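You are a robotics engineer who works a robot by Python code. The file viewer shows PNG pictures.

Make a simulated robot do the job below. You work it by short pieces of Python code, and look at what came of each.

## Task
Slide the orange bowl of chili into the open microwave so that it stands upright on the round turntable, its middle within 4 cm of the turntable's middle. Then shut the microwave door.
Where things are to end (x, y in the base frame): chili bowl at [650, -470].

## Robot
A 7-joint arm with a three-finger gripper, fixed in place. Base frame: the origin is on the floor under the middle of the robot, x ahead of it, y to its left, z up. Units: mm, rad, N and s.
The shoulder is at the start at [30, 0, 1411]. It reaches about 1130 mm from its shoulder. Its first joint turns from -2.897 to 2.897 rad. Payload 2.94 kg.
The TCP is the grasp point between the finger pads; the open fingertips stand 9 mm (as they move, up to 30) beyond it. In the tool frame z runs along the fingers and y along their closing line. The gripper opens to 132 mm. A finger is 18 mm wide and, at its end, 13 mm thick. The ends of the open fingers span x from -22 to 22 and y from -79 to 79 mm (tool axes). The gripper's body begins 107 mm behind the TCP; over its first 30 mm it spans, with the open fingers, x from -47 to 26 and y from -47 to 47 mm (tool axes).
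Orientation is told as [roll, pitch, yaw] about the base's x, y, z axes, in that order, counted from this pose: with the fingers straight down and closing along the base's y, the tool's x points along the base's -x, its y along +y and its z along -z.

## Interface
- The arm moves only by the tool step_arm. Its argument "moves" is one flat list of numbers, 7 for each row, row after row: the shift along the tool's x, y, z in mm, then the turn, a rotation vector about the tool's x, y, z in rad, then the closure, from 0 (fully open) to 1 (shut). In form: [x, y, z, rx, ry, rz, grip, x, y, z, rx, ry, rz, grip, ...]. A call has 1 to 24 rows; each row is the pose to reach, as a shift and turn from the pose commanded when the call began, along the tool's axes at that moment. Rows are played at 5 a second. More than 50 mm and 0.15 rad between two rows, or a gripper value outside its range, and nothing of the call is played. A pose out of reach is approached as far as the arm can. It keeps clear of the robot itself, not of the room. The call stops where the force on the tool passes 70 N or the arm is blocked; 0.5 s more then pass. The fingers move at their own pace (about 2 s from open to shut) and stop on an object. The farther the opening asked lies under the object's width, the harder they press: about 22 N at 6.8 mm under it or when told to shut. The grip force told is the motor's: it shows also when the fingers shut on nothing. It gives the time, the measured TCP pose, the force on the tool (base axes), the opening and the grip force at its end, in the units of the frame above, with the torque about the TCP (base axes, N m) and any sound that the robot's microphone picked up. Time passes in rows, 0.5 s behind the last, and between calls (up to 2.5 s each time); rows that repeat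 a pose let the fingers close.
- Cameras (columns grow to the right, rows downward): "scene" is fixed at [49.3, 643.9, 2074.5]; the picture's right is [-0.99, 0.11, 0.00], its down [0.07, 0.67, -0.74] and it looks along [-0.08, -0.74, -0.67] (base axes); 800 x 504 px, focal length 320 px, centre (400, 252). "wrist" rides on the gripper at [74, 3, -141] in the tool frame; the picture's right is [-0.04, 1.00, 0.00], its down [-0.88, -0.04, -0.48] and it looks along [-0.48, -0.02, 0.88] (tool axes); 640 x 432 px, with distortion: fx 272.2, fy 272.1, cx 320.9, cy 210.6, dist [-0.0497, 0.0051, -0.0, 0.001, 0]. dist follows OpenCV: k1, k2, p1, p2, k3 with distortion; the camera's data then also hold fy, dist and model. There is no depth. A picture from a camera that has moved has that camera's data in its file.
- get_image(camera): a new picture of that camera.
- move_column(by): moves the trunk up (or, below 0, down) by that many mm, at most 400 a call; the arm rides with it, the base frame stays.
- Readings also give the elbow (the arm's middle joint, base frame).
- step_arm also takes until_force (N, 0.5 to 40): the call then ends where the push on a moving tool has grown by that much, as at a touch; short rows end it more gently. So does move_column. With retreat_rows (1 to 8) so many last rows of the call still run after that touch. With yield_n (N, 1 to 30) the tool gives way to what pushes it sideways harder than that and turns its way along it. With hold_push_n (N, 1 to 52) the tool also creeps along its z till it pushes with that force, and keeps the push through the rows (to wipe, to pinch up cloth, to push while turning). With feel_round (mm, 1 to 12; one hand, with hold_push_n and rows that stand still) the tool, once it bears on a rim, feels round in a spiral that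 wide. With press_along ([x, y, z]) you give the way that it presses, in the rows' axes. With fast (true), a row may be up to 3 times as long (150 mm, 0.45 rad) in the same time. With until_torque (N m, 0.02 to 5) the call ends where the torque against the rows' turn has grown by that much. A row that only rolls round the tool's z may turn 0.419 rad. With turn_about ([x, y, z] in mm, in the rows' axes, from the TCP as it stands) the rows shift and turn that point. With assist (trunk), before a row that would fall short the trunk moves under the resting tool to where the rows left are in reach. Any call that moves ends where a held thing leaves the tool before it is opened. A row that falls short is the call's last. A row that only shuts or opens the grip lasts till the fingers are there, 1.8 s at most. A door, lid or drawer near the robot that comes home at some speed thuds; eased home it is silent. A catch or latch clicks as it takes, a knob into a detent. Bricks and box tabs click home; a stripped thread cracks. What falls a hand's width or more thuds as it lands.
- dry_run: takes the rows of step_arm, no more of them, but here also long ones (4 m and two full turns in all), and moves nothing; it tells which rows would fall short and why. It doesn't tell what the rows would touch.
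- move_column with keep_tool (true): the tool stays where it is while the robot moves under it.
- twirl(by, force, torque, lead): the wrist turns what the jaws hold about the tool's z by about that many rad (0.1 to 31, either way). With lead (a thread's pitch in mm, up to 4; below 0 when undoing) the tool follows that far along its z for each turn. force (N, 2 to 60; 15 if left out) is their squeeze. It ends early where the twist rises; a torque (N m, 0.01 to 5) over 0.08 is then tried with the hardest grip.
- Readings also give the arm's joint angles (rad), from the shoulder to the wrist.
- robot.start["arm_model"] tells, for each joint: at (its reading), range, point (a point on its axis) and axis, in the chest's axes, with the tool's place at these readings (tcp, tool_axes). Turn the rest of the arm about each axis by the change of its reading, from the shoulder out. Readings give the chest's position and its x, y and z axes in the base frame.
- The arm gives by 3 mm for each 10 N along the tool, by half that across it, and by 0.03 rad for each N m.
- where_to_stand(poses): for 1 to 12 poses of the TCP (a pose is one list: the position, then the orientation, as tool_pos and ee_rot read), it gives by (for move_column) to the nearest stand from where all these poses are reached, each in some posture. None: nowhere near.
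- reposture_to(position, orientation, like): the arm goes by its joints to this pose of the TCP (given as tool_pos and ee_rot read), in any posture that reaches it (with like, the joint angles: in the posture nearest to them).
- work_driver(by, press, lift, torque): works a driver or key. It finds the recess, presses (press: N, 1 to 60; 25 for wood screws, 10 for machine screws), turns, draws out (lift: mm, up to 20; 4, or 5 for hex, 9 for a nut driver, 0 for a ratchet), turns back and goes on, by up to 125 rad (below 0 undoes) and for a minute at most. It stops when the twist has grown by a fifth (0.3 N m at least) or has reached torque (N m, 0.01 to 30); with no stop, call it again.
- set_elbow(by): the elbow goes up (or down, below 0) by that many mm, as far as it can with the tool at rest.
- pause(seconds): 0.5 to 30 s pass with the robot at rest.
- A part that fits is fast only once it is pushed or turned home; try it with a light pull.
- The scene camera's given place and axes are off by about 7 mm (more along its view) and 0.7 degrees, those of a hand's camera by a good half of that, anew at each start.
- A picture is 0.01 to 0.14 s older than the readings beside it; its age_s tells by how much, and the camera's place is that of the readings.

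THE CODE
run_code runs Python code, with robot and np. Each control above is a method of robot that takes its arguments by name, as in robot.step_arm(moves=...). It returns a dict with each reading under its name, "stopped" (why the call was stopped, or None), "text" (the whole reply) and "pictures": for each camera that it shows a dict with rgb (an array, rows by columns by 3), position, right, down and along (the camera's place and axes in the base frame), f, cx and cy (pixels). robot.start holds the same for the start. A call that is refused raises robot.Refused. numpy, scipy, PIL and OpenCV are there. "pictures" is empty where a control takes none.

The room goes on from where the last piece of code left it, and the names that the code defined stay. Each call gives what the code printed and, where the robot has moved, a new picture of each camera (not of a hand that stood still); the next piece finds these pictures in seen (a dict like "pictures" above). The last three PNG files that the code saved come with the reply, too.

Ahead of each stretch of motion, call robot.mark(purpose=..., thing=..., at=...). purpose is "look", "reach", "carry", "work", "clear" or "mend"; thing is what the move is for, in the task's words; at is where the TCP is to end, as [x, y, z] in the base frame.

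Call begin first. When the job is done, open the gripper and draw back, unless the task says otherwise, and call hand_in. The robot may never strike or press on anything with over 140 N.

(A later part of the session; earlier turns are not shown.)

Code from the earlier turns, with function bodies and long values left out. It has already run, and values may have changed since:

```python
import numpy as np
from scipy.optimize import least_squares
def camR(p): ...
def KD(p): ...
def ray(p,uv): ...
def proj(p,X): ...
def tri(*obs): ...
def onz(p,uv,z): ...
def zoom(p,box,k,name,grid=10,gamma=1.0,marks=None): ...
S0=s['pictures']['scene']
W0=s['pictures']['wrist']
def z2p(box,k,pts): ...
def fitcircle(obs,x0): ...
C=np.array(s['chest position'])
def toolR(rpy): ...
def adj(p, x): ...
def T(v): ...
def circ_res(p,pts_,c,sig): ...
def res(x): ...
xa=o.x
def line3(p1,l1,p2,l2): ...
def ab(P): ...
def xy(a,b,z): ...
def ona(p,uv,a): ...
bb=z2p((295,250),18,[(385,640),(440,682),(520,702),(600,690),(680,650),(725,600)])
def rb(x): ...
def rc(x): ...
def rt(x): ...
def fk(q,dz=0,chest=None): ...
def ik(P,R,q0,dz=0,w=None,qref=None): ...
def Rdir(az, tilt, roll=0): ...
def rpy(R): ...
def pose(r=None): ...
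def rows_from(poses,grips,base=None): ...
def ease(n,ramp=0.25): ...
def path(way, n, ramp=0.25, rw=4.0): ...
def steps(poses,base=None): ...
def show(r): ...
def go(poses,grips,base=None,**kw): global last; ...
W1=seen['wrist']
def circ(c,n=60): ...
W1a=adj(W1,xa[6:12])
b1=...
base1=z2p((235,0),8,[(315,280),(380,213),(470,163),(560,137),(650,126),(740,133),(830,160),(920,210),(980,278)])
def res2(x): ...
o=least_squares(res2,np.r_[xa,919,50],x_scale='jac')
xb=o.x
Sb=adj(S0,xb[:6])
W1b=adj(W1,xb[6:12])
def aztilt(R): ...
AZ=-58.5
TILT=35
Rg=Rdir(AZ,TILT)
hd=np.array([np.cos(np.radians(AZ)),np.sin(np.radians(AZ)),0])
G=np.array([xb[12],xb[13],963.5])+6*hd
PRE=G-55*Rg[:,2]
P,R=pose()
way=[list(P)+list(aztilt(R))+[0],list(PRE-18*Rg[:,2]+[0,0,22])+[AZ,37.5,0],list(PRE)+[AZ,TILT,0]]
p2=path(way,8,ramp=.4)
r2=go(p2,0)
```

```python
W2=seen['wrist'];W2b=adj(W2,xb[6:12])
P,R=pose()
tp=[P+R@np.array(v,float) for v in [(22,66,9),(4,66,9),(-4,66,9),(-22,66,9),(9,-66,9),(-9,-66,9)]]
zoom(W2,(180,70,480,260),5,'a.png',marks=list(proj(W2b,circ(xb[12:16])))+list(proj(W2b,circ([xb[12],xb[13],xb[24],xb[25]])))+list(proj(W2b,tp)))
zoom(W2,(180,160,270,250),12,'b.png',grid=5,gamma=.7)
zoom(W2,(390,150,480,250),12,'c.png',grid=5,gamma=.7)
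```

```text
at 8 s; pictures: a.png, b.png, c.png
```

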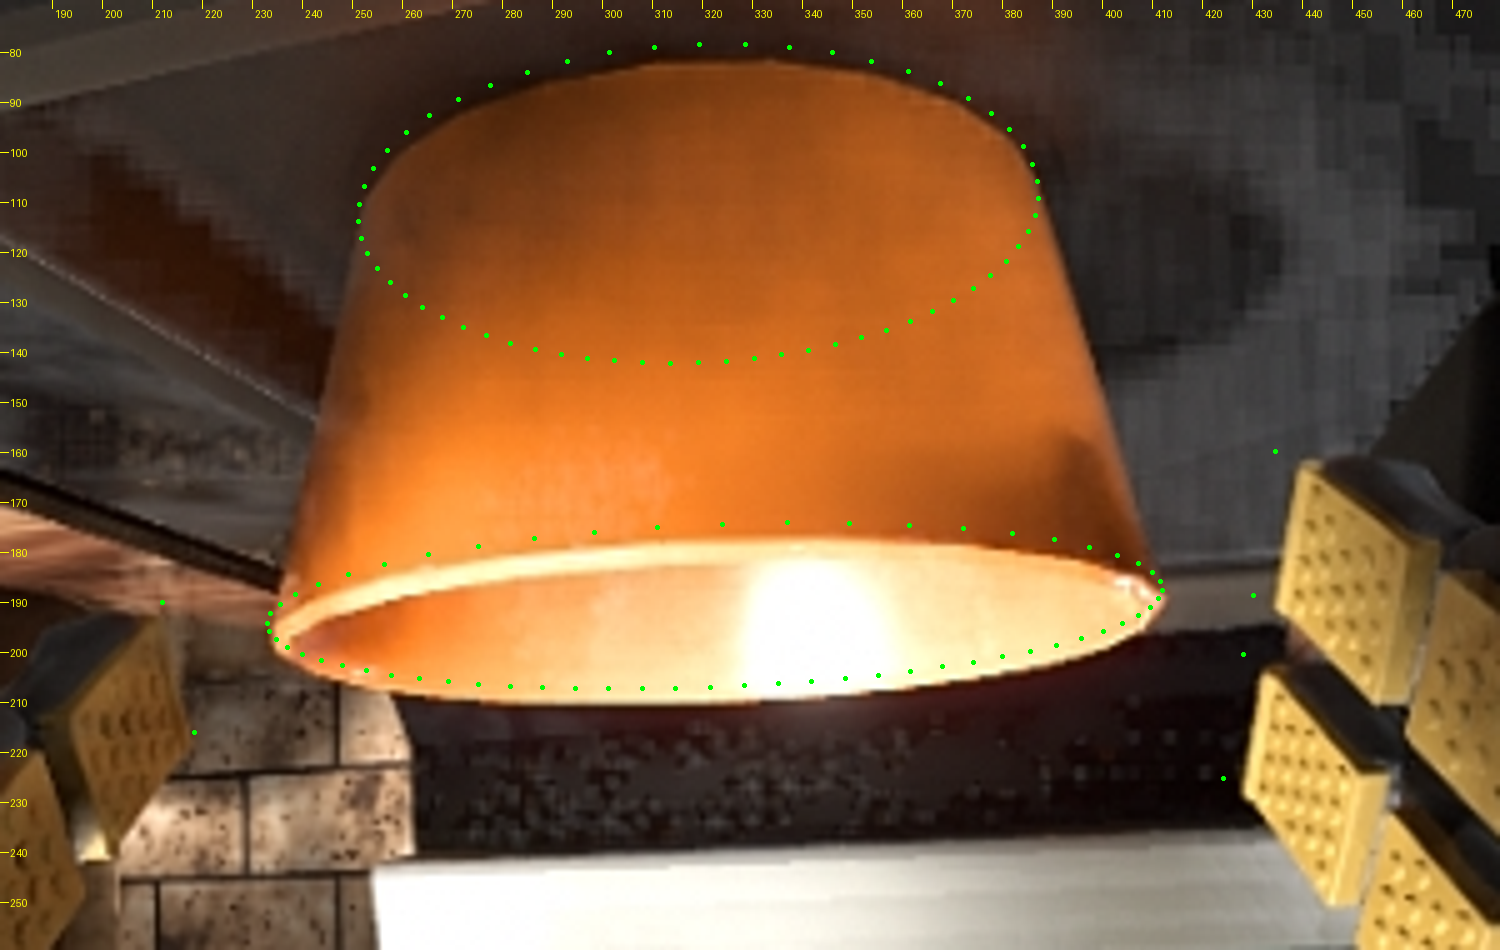

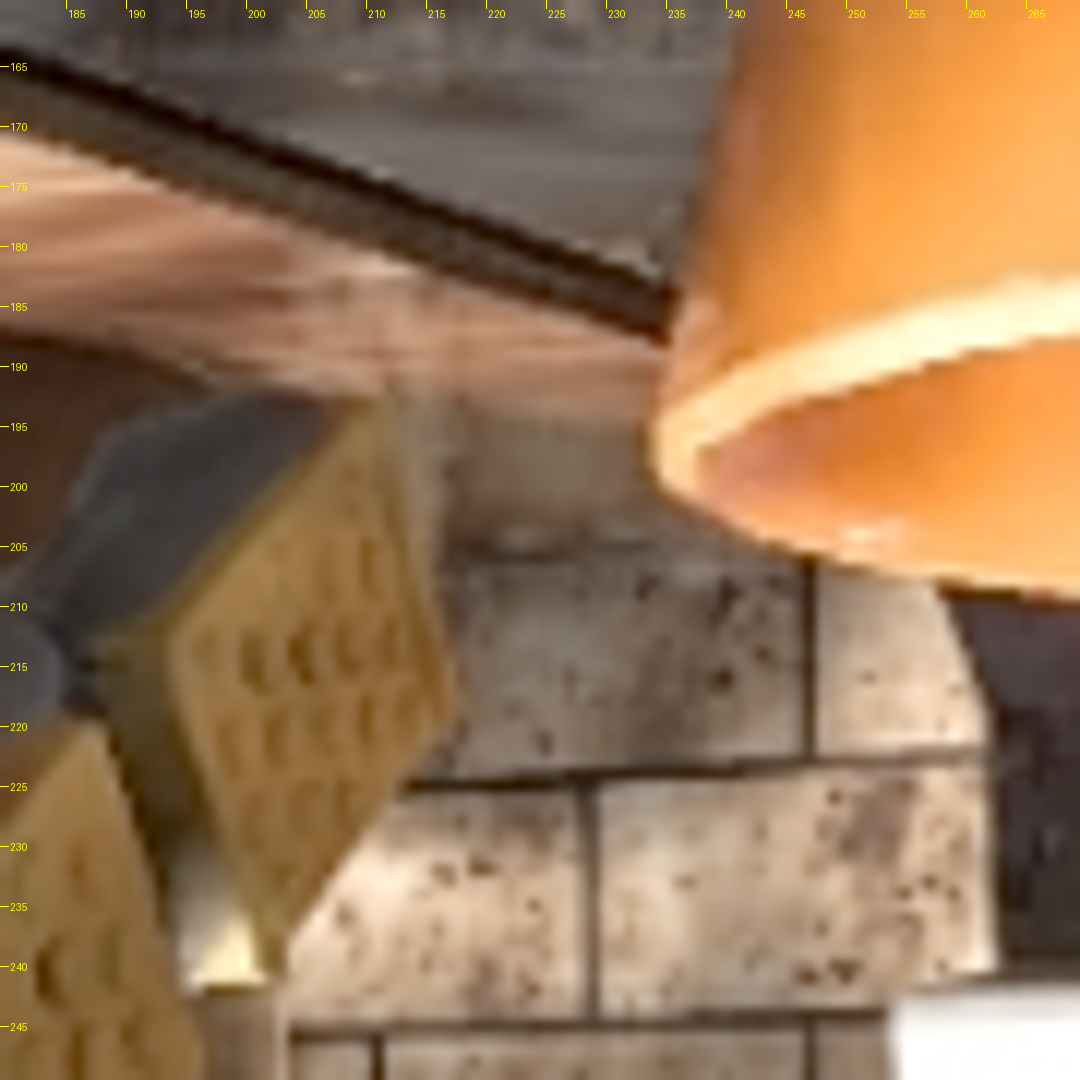

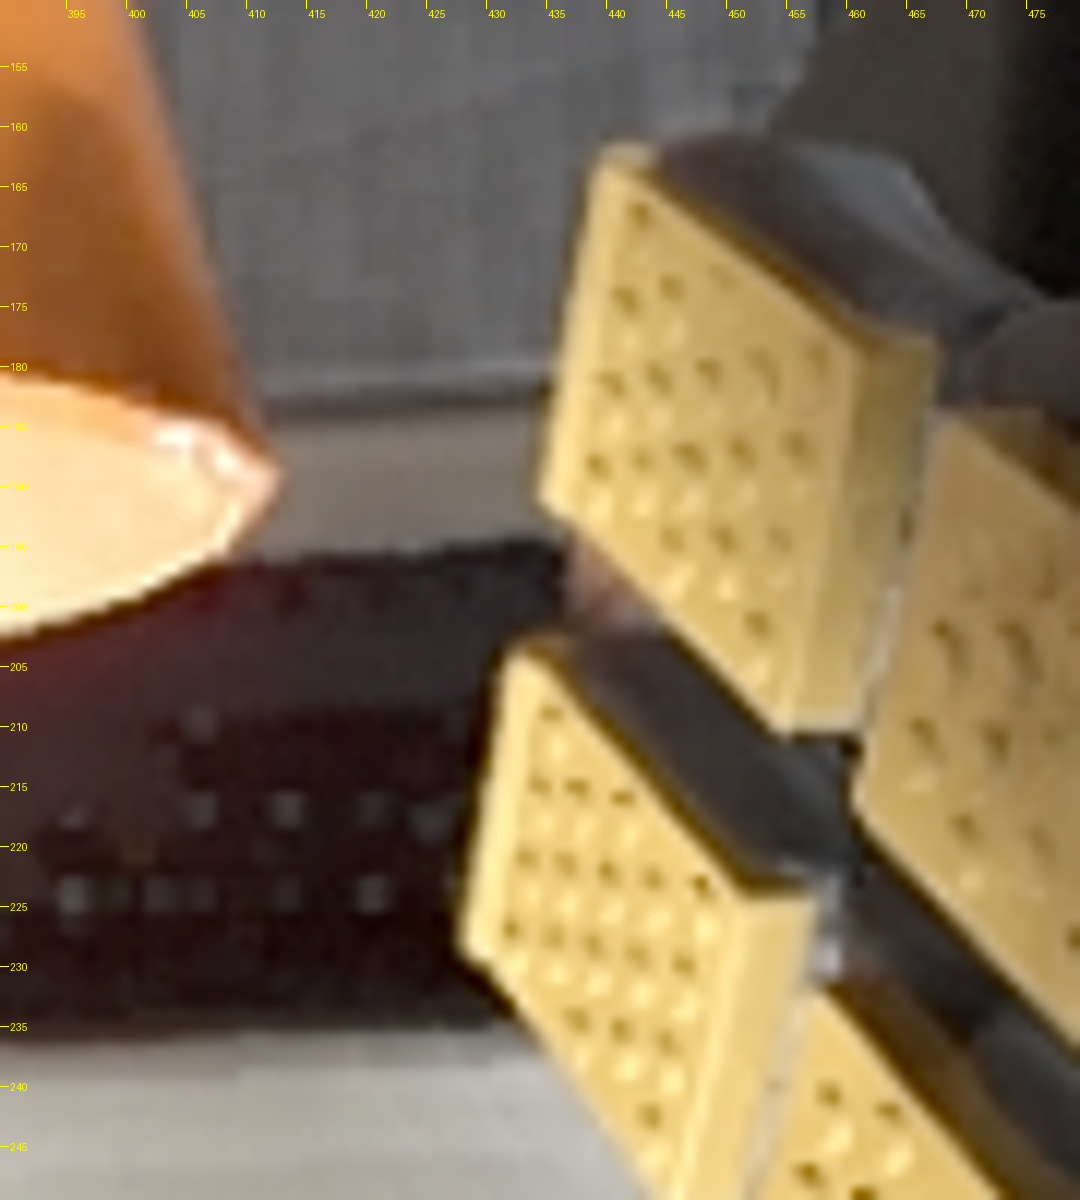

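```python
b2=z2p((180,70),5,[(272,635),(330,595),(450,566),(600,546),(800,538),(950,545),(1080,562),(1150,583),(1166,598),(1120,635),(1000,667),(850,693),(700,704),(550,704),(420,695),(320,672)])
base2=z2p((180,70),5,[(370,190),(410,148),(500,102),(600,73),(720,60),(850,68),(950,100),(1010,137)])
padT=[(22,66,9),(4,66,9),(-4,66,9),(-22,66,9),(9,-66,9),(-9,-66,9)]
padP=[(439,161.7),(434.3,191),(431.7,203.5),(427.7,228.7),(211,192.5),(217.6,217.8)]
P2,R2=pose(r2)
def res3(x):
    r=list(res2(x[:26]));W=adj(W2,x[6:12])
    r+=circ_res(W,b2,x[12:16],.8)+circ_res(W,base2,np.r_[x[12:14],x[24:26]],.8)
    for t,uv in zip(padT,padP):
        X=P2+R2@np.array([t[0],np.sign(t[1])*x[26],x[27]]); r+=list((proj(W,X)[0]-uv)/.8)
    r+=[(x[26]-66)/1,(x[27]-9)/1.5]
    return np.array(r)
o=least_squares(res3,np.r_[xb,66,9],x_scale='jac');xc=o.x
print(xc[:6],xc[6:12],xc[12:16],xc[16:20],xc[24:],o.cost,len(o.fun))
print(np.sqrt(np.diag(np.linalg.inv(o.jac.T@o.jac))))
print('rim centre in tool',R2.T@(xc[12:15]-P2))
```

```text
[ 8.205 -2.413 -0.41  -0.011  0.016  0.002] [-3.647  0.272  3.212 -0.003 -0.008 -0.004] [ 315.875 -472.422  983.672   61.087] [ 649.908 -469.934 1284.111  151.989] [925.842  50.143  66.514   7.326] 33.88265830831706 187
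[2.102 2.177 2.204 0.002 0.002 0.002 0.524 0.628 1.121 0.002 0.002 0.001 0.474 0.835 0.555 0.254 1.22  1.934 2.265 1.027 1.606 2.366 4.403 1.19
 0.748 0.477 0.523 1.087]
rim centre in tool [-10.988   0.09   34.395]
at 8 s; pictures: none, as the robot has not moved
```

```python
G=np.array([xc[12],xc[13],965.5])+5*hd
P,R=pose()
p3=[(P+(G-P)*u,R) for u in ease(5,.4)]
robot.mark(purpose="reach",thing="orange bowl of chili",at=[float(v) for v in G])
r3=go(p3,0,until_force=6)
if r3['stopped'] is None and np.linalg.norm(np.array(r3['tool_pos'])-G)<3:
    r4=robot.step_arm(moves=[0,0,0,0,0,0,0.3]);last=r4;print(r4['text'])
```

```text
clock: 10.3
tool_pos: [317.2, -476.0, 966.0]
ee_rot: [0.0, -0.955, -1.021]
force: [0.3, 0.8, 0.7]
ft_torque: [0.03, -0.01, -0.02]
width: 132.1
finger_force: 0.2
joint angles: [1.035, 0.719, 0.859, 1.756, -0.014, -1.152, -0.002]
elbow: [221.5, -318.8, 1535.9]
joints allow a turn about the tool's z of: [2.967, -2.967]
trunk travel left (down, up): [-475.0, 65.0]
chest position: [2.6, -3.4, 1410.0]
chest axes: [[1.0, 0.0, -0.0028], [0.0, 1.0, 0.0029], [0.0028, -0.0029, 1.0]]
clock: 11.2
tool_pos: [317.3, -476.5, 966.3]
ee_rot: [-0.009, -0.962, -1.012]
force: [0.6, 0.5, -0.1]
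mean force: [-0.04, 0.14, 0.34]
ft_torque: [0.0, -0.04, 0.07]
width: 119.6
finger_force: 21.8
joint angles: [1.033, 0.721, 0.86, 1.754, -0.01, -1.157, -0.007]
elbow: [221.4, -320.5, 1533.2]
joints allow a turn about the tool's z of: [2.967, -2.967]
trunk travel left (down, up): [-475.0, 65.0]
chest position: [2.5, -3.1, 1410.0]
chest axes: [[1.0, 0.0, -0.0027], [0.0, 1.0, 0.0026], [0.0027, -0.0026, 1.0]]
at 11 s; pictures: scene, wrist
```

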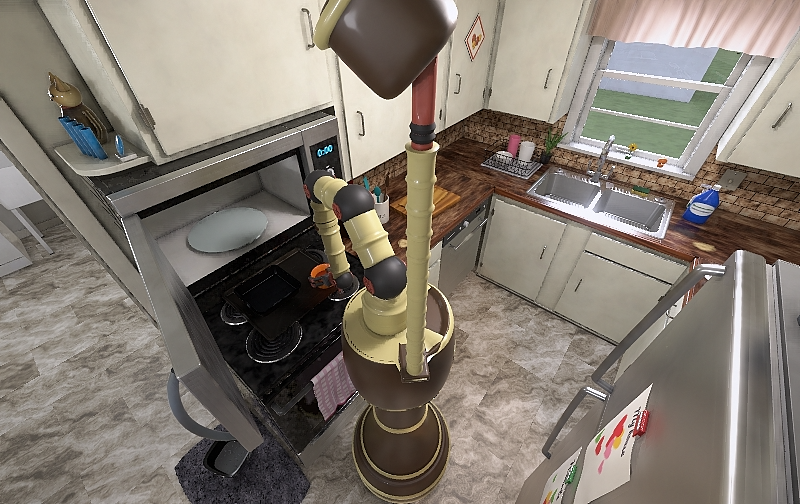

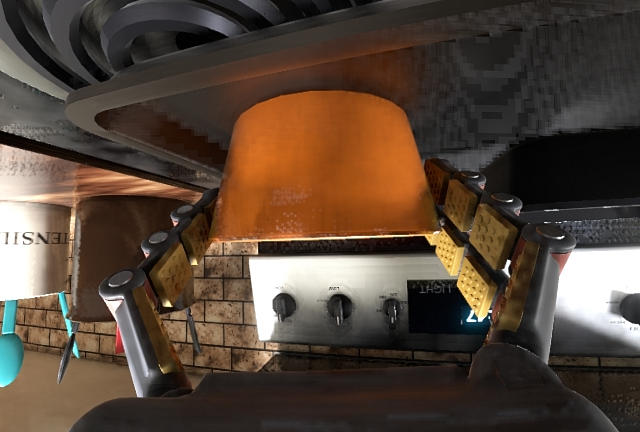

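```python
W4=seen['wrist']
Gz=last['tool_pos'][2]
P,R=pose()
L=P+[0,0,40]-3*hd
p5=[(P+(L-P)*u,Rg) for u in ease(5,.5)]
robot.mark(purpose="carry",thing="orange bowl of chili",at=[float(v) for v in L])
r5=go(p5,0.3)
```

```text
clock: 12.5
tool_pos: [316.9, -474.9, 1007.7]
ee_rot: [0.014, -0.956, -1.029]
force: [1.1, -0.2, -5.0]
ft_torque: [0.02, -0.02, -0.01]
width: 119.6
finger_force: 21.3
joint angles: [1.037, 0.614, 0.845, 1.841, -0.021, -1.121, 0.007]
elbow: [209.0, -304.0, 1577.1]
joints allow a turn about the tool's z of: [2.967, -2.967]
trunk travel left (down, up): [-475.0, 65.0]
chest position: [2.5, -3.5, 1409.9]
chest axes: [[1.0, 0.0, -0.0028], [0.0, 1.0, 0.0029], [0.0028, -0.0029, 1.0]]
at 13 s; pictures: scene, wrist
```

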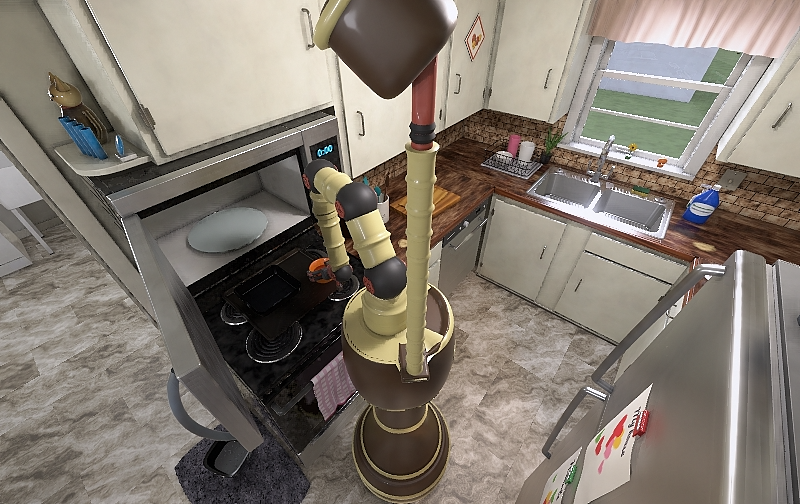

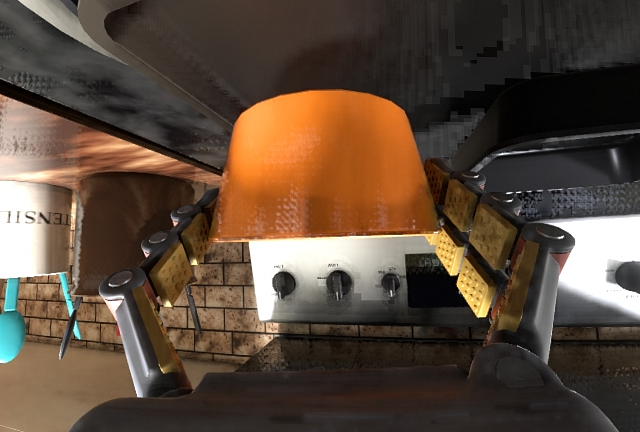

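```python
def wp(a,b,z,tilt=TILT):
    X=xy(a,b,z);return list(X)+[np.degrees(np.arctan2(X[1],X[0]-28)),tilt,0]
P,R=pose()
way=[list(P)+[AZ,TILT,0],wp(532,-70,1105),wp(503,-5,1205),wp(502,55,1300),wp(530,85,1350)]
p6=path(way,22,ramp=.3);print(steps(p6))
q=np.array(last['joint angles'])
for P_,R_ in p6:
    q,e=ik(P_,R_,q);p,_=fk(q);print(ab(P_).round(),np.round(aztilt(R_),1),q.round(2),round(e,1),'elbow',ab(p[3]).round(),'wrist',ab(p[5]).round())
print(robot.dry_run(moves=rows_from(p6,[0.3]*len(p6)))['text'])
```

```text
(np.float64(24.109803144716604), 0.027275731778322303)
[ 559. -111. 1010.] [-58.4  35. ] [ 1.03  0.61  0.84  1.84 -0.01 -1.11 -0.  ] 0.0 elbow [ 366.  -65. 1578.] wrist [ 346.  -60. 1164.]
[ 557. -108. 1018.] [-58.2  35. ] [ 1.03  0.59  0.84  1.86 -0.01 -1.11 -0.  ] 0.0 elbow [ 363.  -63. 1586.] wrist [ 343.  -58. 1172.]
[ 554. -103. 1030.] [-57.8  35. ] [ 1.02  0.56  0.84  1.89 -0.01 -1.11 -0.  ] 0.0 elbow [ 358.  -59. 1598.] wrist [ 340.  -54. 1184.]
[ 549.  -97. 1046.] [-57.3  35. ] [ 1.01  0.52  0.83  1.93 -0.01 -1.1  -0.  ] 0.0 elbow [ 350.  -54. 1615.] wrist [ 335.  -50. 1200.]
[ 544.  -89. 1065.] [-56.7  35. ] [ 1.    0.46  0.82  1.98 -0.01 -1.09 -0.  ] 0.0 elbow [ 340.  -47. 1634.] wrist [ 329.  -45. 1219.]
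[ 538.  -80. 1086.] [-55.8  35. ] [ 0.98  0.41  0.81  2.04 -0.01 -1.08 -0.  ] 0.0 elbow [ 328.  -40. 1654.] wrist [ 322.  -38. 1239.]
[ 532.  -69. 1106.] [-54.9  35. ] [ 0.97  0.35  0.8   2.09 -0.01 -1.06 -0.  ] 0.0 elbow [ 315.  -32. 1675.] wrist [ 315.  -32. 1260.]
[ 525.  -58. 1126.] [-53.8  35. ] [ 0.95  0.3   0.78  2.15 -0.01 -1.04 -0.  ] 0.0 elbow [ 300.  -23. 1695.] wrist [ 308.  -25. 1280.]
[ 519.  -46. 1145.] [-52.5  35. ] [ 0.92  0.24  0.76  2.2  -0.01 -1.02 -0.  ] 0.0 elbow [ 284.  -15. 1713.] wrist [ 302.  -17. 1299.]
[ 514.  -33. 1164.] [-51.1  35. ] [ 0.9   0.19  0.73  2.24 -0.01 -0.99 -0.  ] 0.0 elbow [ 266.   -6. 1732.] wrist [ 295.  -10. 1318.]
[ 508.  -20. 1183.] [-49.7  35. ] [ 0.87  0.14  0.71  2.29 -0.01 -0.96 -0.  ] 0.0 elbow [ 246.    2. 1750.] wrist [ 290.   -2. 1337.]
[ 504.   -7. 1203.] [-48.1  35. ] [ 0.85  0.09  0.68  2.34 -0.01 -0.92  0.  ] 0.0 elbow [ 225.    9. 1767.] wrist [ 284.    5. 1356.]
[ 499.    7. 1222.] [-46.6  35. ] [ 0.82  0.03  0.64  2.38 -0.01 -0.87  0.  ] 0.0 elbow [ 201.   15. 1783.] wrist [ 280.   13. 1376.]
[ 497.   19. 1242.] [-45.  35.] [ 0.79 -0.02  0.6   2.41 -0.01 -0.81  0.  ] 0.0 elbow [ 175.   20. 1798.] wrist [ 277.   19. 1396.]
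[ 496.   32. 1263.] [-43.5  35. ] [ 0.77 -0.06  0.56  2.44 -0.01 -0.75  0.  ] 0.0 elbow [ 150.   24. 1811.] wrist [ 276.   26. 1416.]
[ 498.   44. 1283.] [-42.  35.] [ 0.74 -0.1   0.51  2.45 -0.01 -0.68  0.  ] 0.0 elbow [ 125.   26. 1822.] wrist [ 278.   33. 1436.]
[ 502.   56. 1301.] [-40.7  35. ] [ 0.72 -0.13  0.47  2.46 -0.01 -0.62  0.  ] 0.0 elbow [ 105.   28. 1829.] wrist [ 284.   39. 1455.]
[ 510.   66. 1318.] [-39.7  35. ] [ 0.7  -0.15  0.44  2.45 -0.01 -0.55  0.  ] 0.0 elbow [  91.   28. 1835.] wrist [ 291.   45. 1471.]
[ 518.   74. 1331.] [-38.8  35. ] [ 0.68 -0.16  0.41  2.43 -0.01 -0.51  0.01] 0.0 elbow [  82.   28. 1838.] wrist [ 300.   50. 1485.]
[ 524.   80. 1342.] [-38.2  35. ] [ 0.67 -0.16  0.4   2.42 -0.01 -0.47  0.01] 0.0 elbow [  77.   28. 1840.] wrist [ 306.   54. 1495.]
[ 529.   84. 1348.] [-37.8  35. ] [ 0.67 -0.17  0.38  2.41 -0.01 -0.45  0.01] 0.0 elbow [  74.   28. 1841.] wrist [ 311.   56. 1502.]
[ 530.   85. 1350.] [-37.7  35. ] [ 0.66 -0.17  0.38  2.41 -0.01 -0.44  0.01] 0.0 elbow [  73.   28. 1841.] wrist [ 312.   57. 1504.]
every row is in reach
at 13 s; pictures: scene, wrist
```

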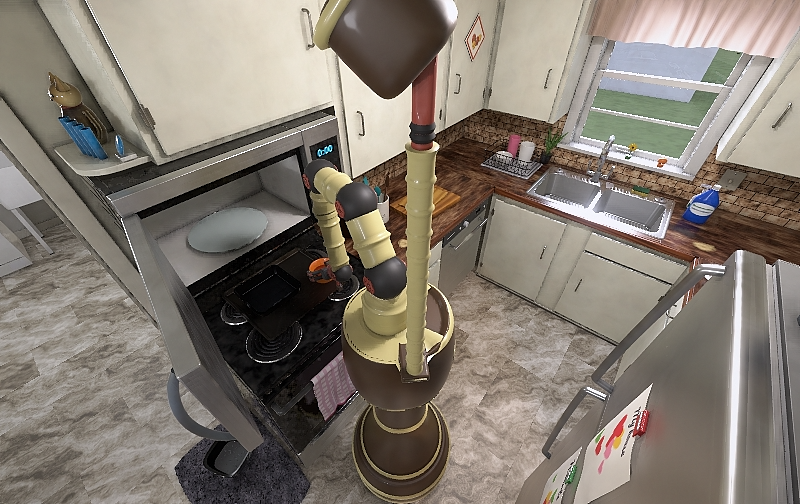

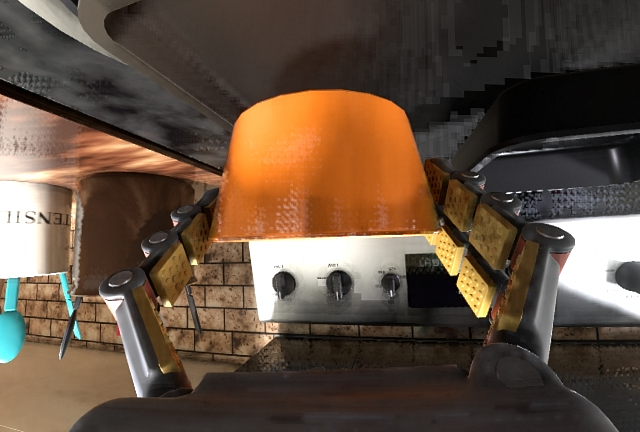

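```python
robot.mark(purpose="carry",thing="orange bowl of chili",at=[float(v) for v in p6[-1][0]])
r6=go(p6,0.3)
```

```text
clock: 17.4
tool_pos: [438.4, -311.9, 1348.1]
ee_rot: [-0.012, -0.963, -0.654]
force: [-0.2, 0.5, -4.5]
ft_torque: [-0.03, 0.02, -0.03]
width: 119.6
finger_force: 21.8
joint angles: [0.648, -0.208, 0.421, 2.386, 0.038, -0.424, -0.03]
elbow: [66.5, -26.7, 1836.3]
joints allow a turn about the tool's z of: [2.967, -2.967]
trunk travel left (down, up): [-475.0, 65.0]
chest position: [3.3, -0.4, 1407.1]
chest axes: [[1.0, 0.0, -0.0024], [0.0, 1.0, 0.0005], [0.0024, -0.0005, 1.0]]
at 17 s; pictures: scene, wrist
```

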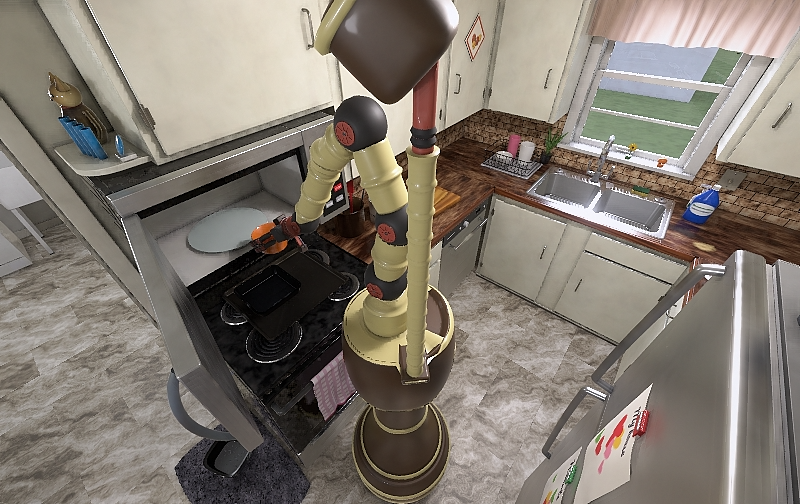

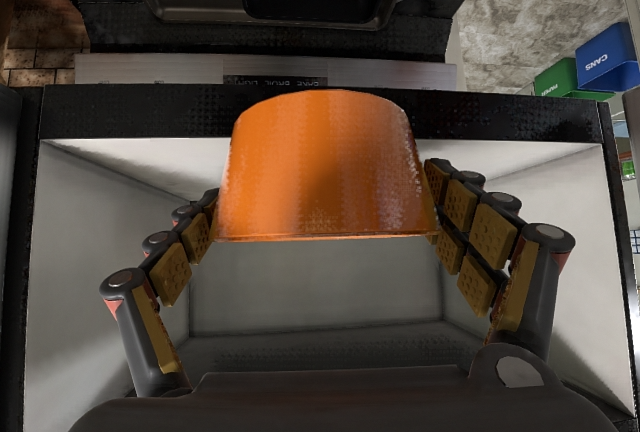

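```python
W6=seen['wrist'];W6c=adj(W6,xc[6:12]);Sc=adj(S0,xc[:6]);W0c=adj(W0,xc[6:12])
def seg(A,B,n=14): return [np.array(A)+(np.array(B)-np.array(A))*u for u in np.linspace(0,1,n)]
c=[xy(a,b,z) for a in (613,981) for b in (-149,402) for z in (1270,1552)]
E=[]
for i,j in [(0,1),(2,3),(0,2),(1,3),(4,5),(6,7),(4,6),(5,7),(0,4),(2,6),(1,5),(3,7)]: E+=seg(c[i],c[j])
zoom(W6,(0,0,640,432),2,'a.png',grid=20,gamma=.7,marks=list(proj(W6c,E))+list(proj(W6c,circ(xc[16:20]))))
print('floor right',ab(tri((W6c,(40.5,140)),(Sc,z2p((110,130),6,[(1203,516)])[0]))[0]))
print('floor left',ab(tri((W6c,(602,143.5)),(W0c,(318.5,192)))[0]))
print('back top right',ab(ona(W6c,(189,337),981)),'back top left',ab(ona(W6c,(442,320),981)))
zoom(seen['scene'],(230,160,340,270),9,'b.png',gamma=.8)
```

```text
floor right [ 610.276 -142.055 1275.891]
floor left [ 608.854  398.932 1278.037]
back top right [ 981.    -146.557 1557.601] back top left [ 981.     406.711 1558.105]
at 17 s; pictures: a.png, b.png
```

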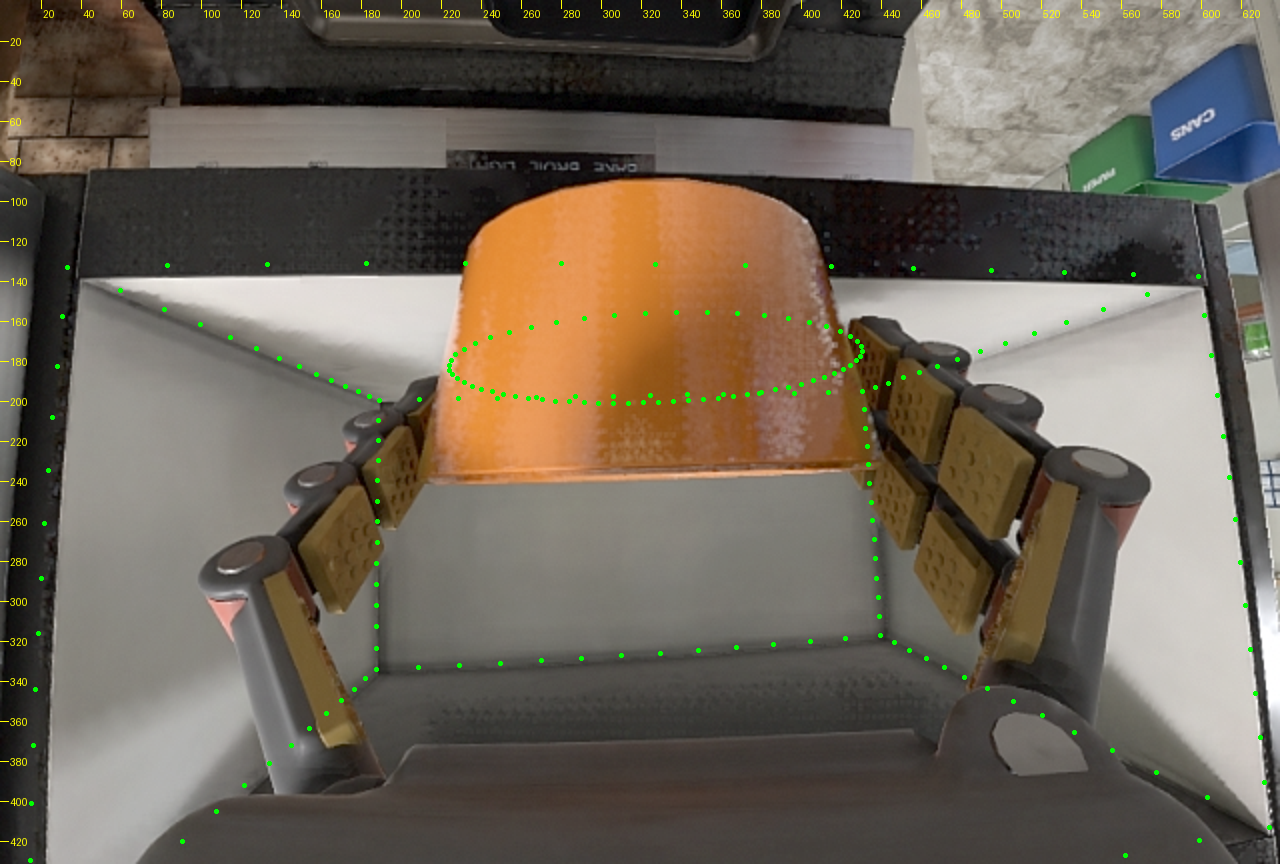

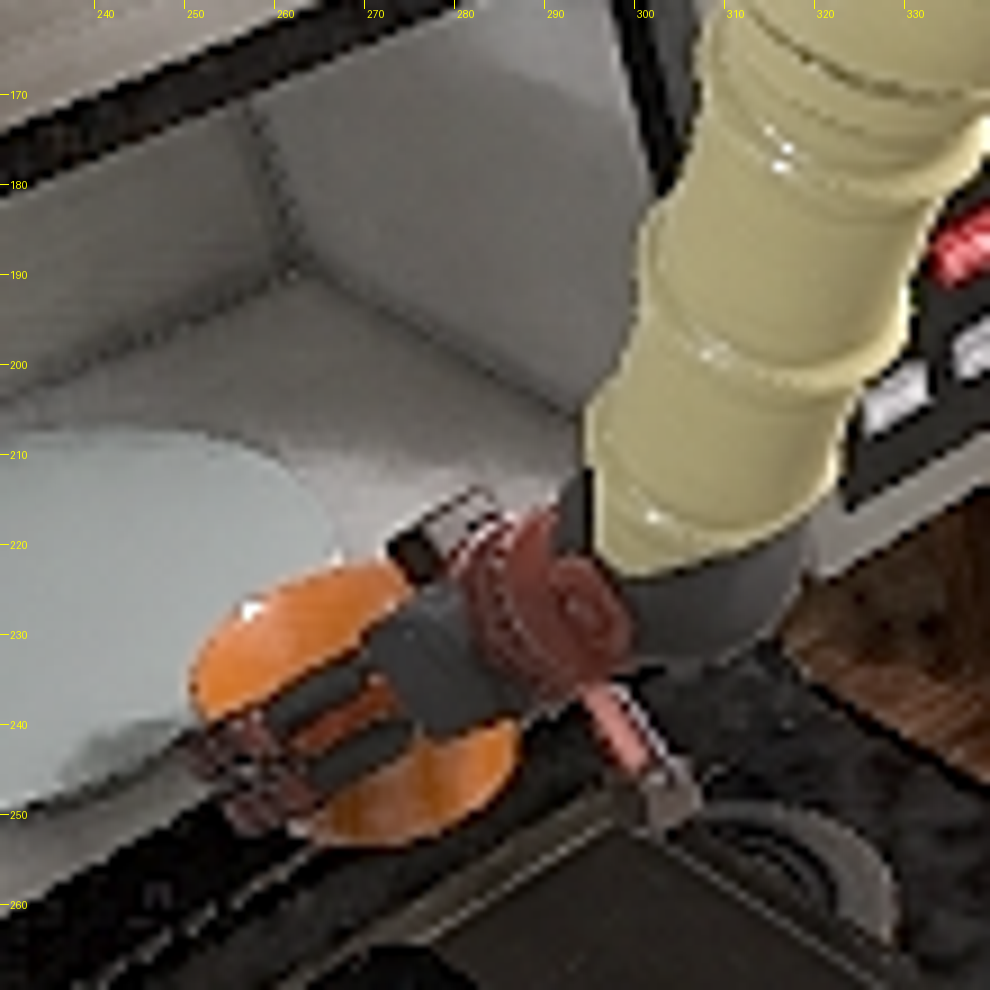

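```python
def boxdist(X,lo,hi):
    return np.linalg.norm(np.maximum(np.maximum(np.array(lo)-X,X-np.array(hi)),0),axis=-1)
RAD=[(0,1,72),(1,2,60),(2,3,60),(3,4,52),(4,5,41),(5,6,39)]
def armpts(p):
    X=[];r=[];idx=[]
    for i,j,rr in RAD:
        for u in np.linspace(0,1,15): X.append(p[i]+(p[j]-p[i])*u);r.append(rr);idx.append(i)
    return np.array(X),np.array(r),np.array(idx)
def mwclear(p):
    X,r,idx=armpts(p);A=ab(X)
    d=np.minimum.reduce([boxdist(A,(571,-340,1595),(1000,425,1648)),boxdist(A,(609,-340,1554),(1000,425,1648)),boxdist(A,(640,-900,1648),(1000,425,2500))])-r
    return d.min()
PLC=np.array([653,-472.3,1343.])
P,R=pose()
way=[list(P)+[aztilt(R)[0],TILT,0],list(PLC)+[np.degrees(np.arctan2(PLC[1],PLC[0]-28)),TILT,0]]
p7=path(way,14,ramp=.35)
dz0=last['chest position'][2]-C[2]
for ddz in (0,-50,-80,-110):
    q=np.array(last['joint angles'])
    for k in np.linspace(0,1,6): q,e=ik(*p7[0],q,dz0+ddz*k)
    print('ddz',ddz,q.round(2))
    for P_,R_ in p7:
        q,e=ik(P_,R_,q,dz0+ddz);p,_=fk(q,dz0+ddz)
    print('   end',q.round(2),round(e,1),'wrist',ab(p[5]).round(),'clear',round(mwclear(p),1))
print('mast',onz(Sc,(413,369),1215))
print('door corners',[ab(onz(Sc,uv,1597)) for uv in [(121,217.5),(135,213),(177.7,377.2),(199,363.7)]])
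print(ab(tri((Sc,(121,217.5)),(W0c,(361.5,308)))[0]),ab(tri((Sc,(111,200.5)),(W0c,(366.5,354.5)))[0]))
```

```text
ddz 0 [ 0.64 -0.19  0.42  2.37  0.05 -0.42 -0.03]
   end [ 0.65  0.35  0.31  1.72 -0.01 -0.2   0.01] 0.0 wrist [ 578.   97. 1497.] clear 20.6
ddz -50 [ 0.64 -0.26  0.34  2.37  0.08 -0.27 -0.06]
   end [ 0.65  0.31  0.26  1.72 -0.03 -0.11  0.02] 0.0 wrist [ 578.   97. 1497.] clear 22.5
ddz -80 [ 0.64 -0.29  0.29  2.36  0.12 -0.18 -0.1 ]
   end [ 0.65  0.29  0.23  1.71 -0.06 -0.05  0.05] 0.0 wrist [ 578.   97. 1497.] clear 23.7
ddz -110 [ 0.64 -0.3   0.22  2.36  0.22 -0.1  -0.2 ]
   end [ 0.65  0.43 -0.13  1.88 -0.31 -0.01  0.31] 0.1 wrist [ 578.   98. 1497.] clear 24.1
mast [ -31.707  185.336 1215.   ]
door corners [array([ 570.638,  424.022, 1597.   ]), array([ 564.837,  393.194, 1597.   ]), array([   4.067,  520.749, 1597.   ]), array([   0.97 ,  488.509, 1597.   ])]
[ 571.377  423.137 1595.221] [ 572.54   420.061 1645.958]
at 17 s; pictures: none, as the robot has not moved
```

```python
PLC=np.array([652.5,-472,1341.])
azp=np.degrees(np.arctan2(PLC[1],PLC[0]-28))
mid=P+(PLC-P)*.55;mid[2]=1348
way=[list(P)+[aztilt(R)[0],TILT,0],list(mid)+[-37.2,TILT,0],list(PLC)+[azp,TILT,0]]
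p7=path(way,16,ramp=.4);print(steps(p7))
robot.mark(purpose="carry",thing="orange bowl of chili",at=[float(v) for v in PLC])
r7=go(p7,0.3)
p,_=fk(np.array(last['joint angles']),chest=last['chest position']);print('clear',mwclear(p))
```

```text
(np.float64(23.53033005706357), 0.008668230790406663)
clock: 21.6
tool_pos: [650.4, -473.5, 1341.2]
ee_rot: [-0.002, -0.957, -0.643]
force: [0.0, 0.5, -4.1]
ft_torque: [-0.02, -0.01, -0.01]
width: 119.6
finger_force: 21.7
joint angles: [0.654, 0.318, 0.339, 1.728, -0.03, -0.206, 0.024]
elbow: [216.7, -147.3, 1769.2]
joints allow a turn about the tool's z of: [2.967, -2.967]
trunk travel left (down, up): [-471.0, 69.0]
chest position: [5.9, -3.5, 1406.8]
chest axes: [[1.0, 0.0, -0.0048], [0.0, 1.0, 0.0023], [0.0048, -0.0023, 1.0]]
clear 22.943436351967577
at 22 s; pictures: scene, wrist
```

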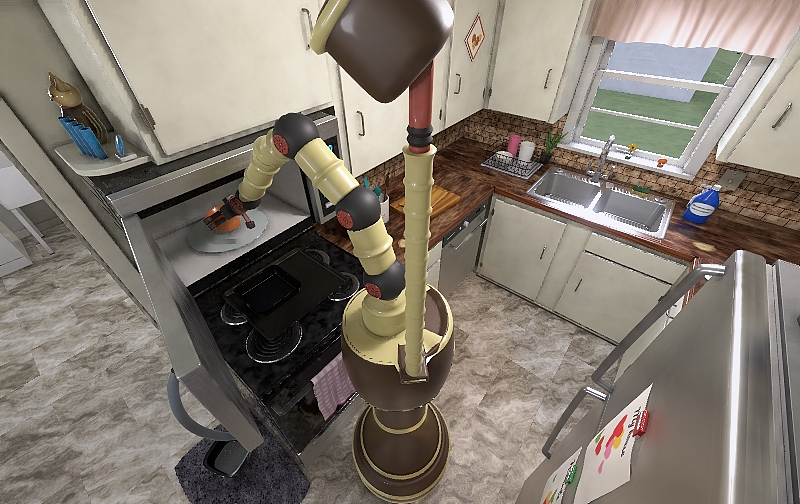

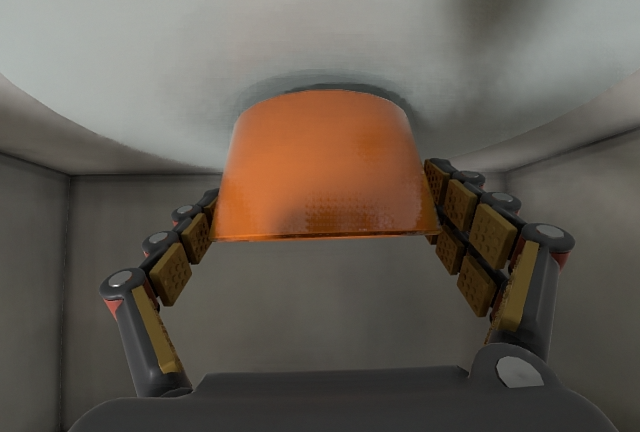

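```python
W7=seen['wrist']
P,R=pose()
p8=[(P+[1.2*min(1,k/3),1*min(1,k/3),-2.5*k],R) for k in range(1,11)]
robot.mark(purpose="carry",thing="orange bowl of chili",at=[651.6,-472.5,1326.])
r8=go(p8,0.3,until_force=3.5)
```

```text
clock: 23.4
tool_pos: [651.1, -472.5, 1331.9]
ee_rot: [-0.007, -0.961, -0.643]
force: [0.5, -0.6, -2.5]
ft_torque: [-0.1, 0.01, 0.02]
width: 119.6
finger_force: 21.9
joint angles: [0.654, 0.33, 0.349, 1.724, -0.016, -0.225, 0.009]
elbow: [226.4, -146.8, 1768.3]
joints allow a turn about the tool's z of: [2.967, -2.967]
trunk travel left (down, up): [-471.0, 69.0]
chest position: [5.7, -3.2, 1406.8]
chest axes: [[1.0, 0.0, -0.0046], [0.0, 1.0, 0.0021], [0.0046, -0.0021, 1.0]]
stopped in row 7: the force on the tool changed by as much as was asked; the commanded pose now lies on the row's line, as far along as the tool got
at 23 s; pictures: scene, wrist
```

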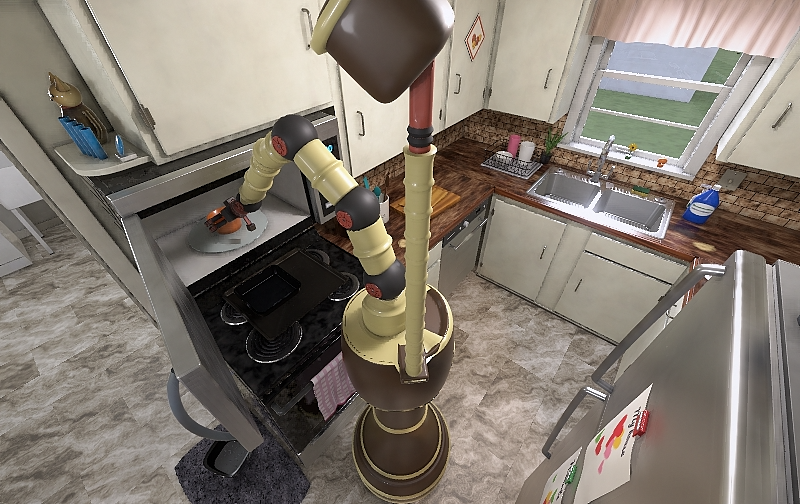

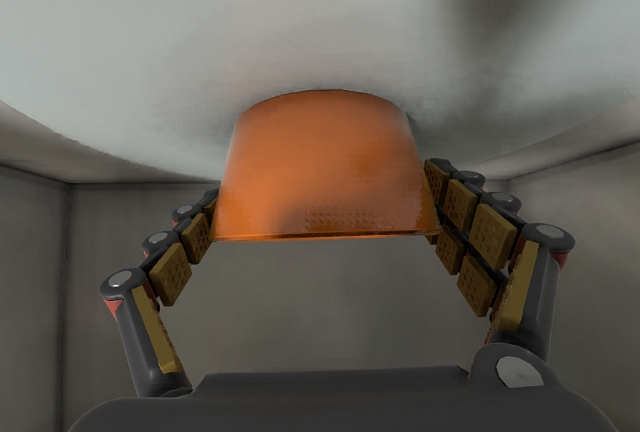

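```python
P,R=pose()
robot.mark(purpose="clear",thing="orange bowl of chili",at=[float(v) for v in P+[0,0,-1]])
r9=go([(P+[0,0,-1],R),(P+[0,0,-1],R)],[0.3,0.0])
```

```text
clock: 24.3
tool_pos: [651.6, -473.2, 1329.7]
ee_rot: [0.007, -0.954, -0.655]
force: [-0.5, -0.6, 0.0]
ft_torque: [-0.02, 0.01, 0.01]
width: 131.6
finger_force: 0.0
joint angles: [0.656, 0.333, 0.347, 1.721, -0.04, -0.218, 0.038]
elbow: [224.0, -152.9, 1764.6]
joints allow a turn about the tool's z of: [2.967, -2.967]
trunk travel left (down, up): [-471.0, 69.0]
chest position: [6.6, -0.7, 1404.9]
chest axes: [[1.0, 0.0, -0.0043], [0.0, 1.0, 0.002], [0.0043, -0.002, 1.0]]
at 24 s; pictures: scene, wrist
```

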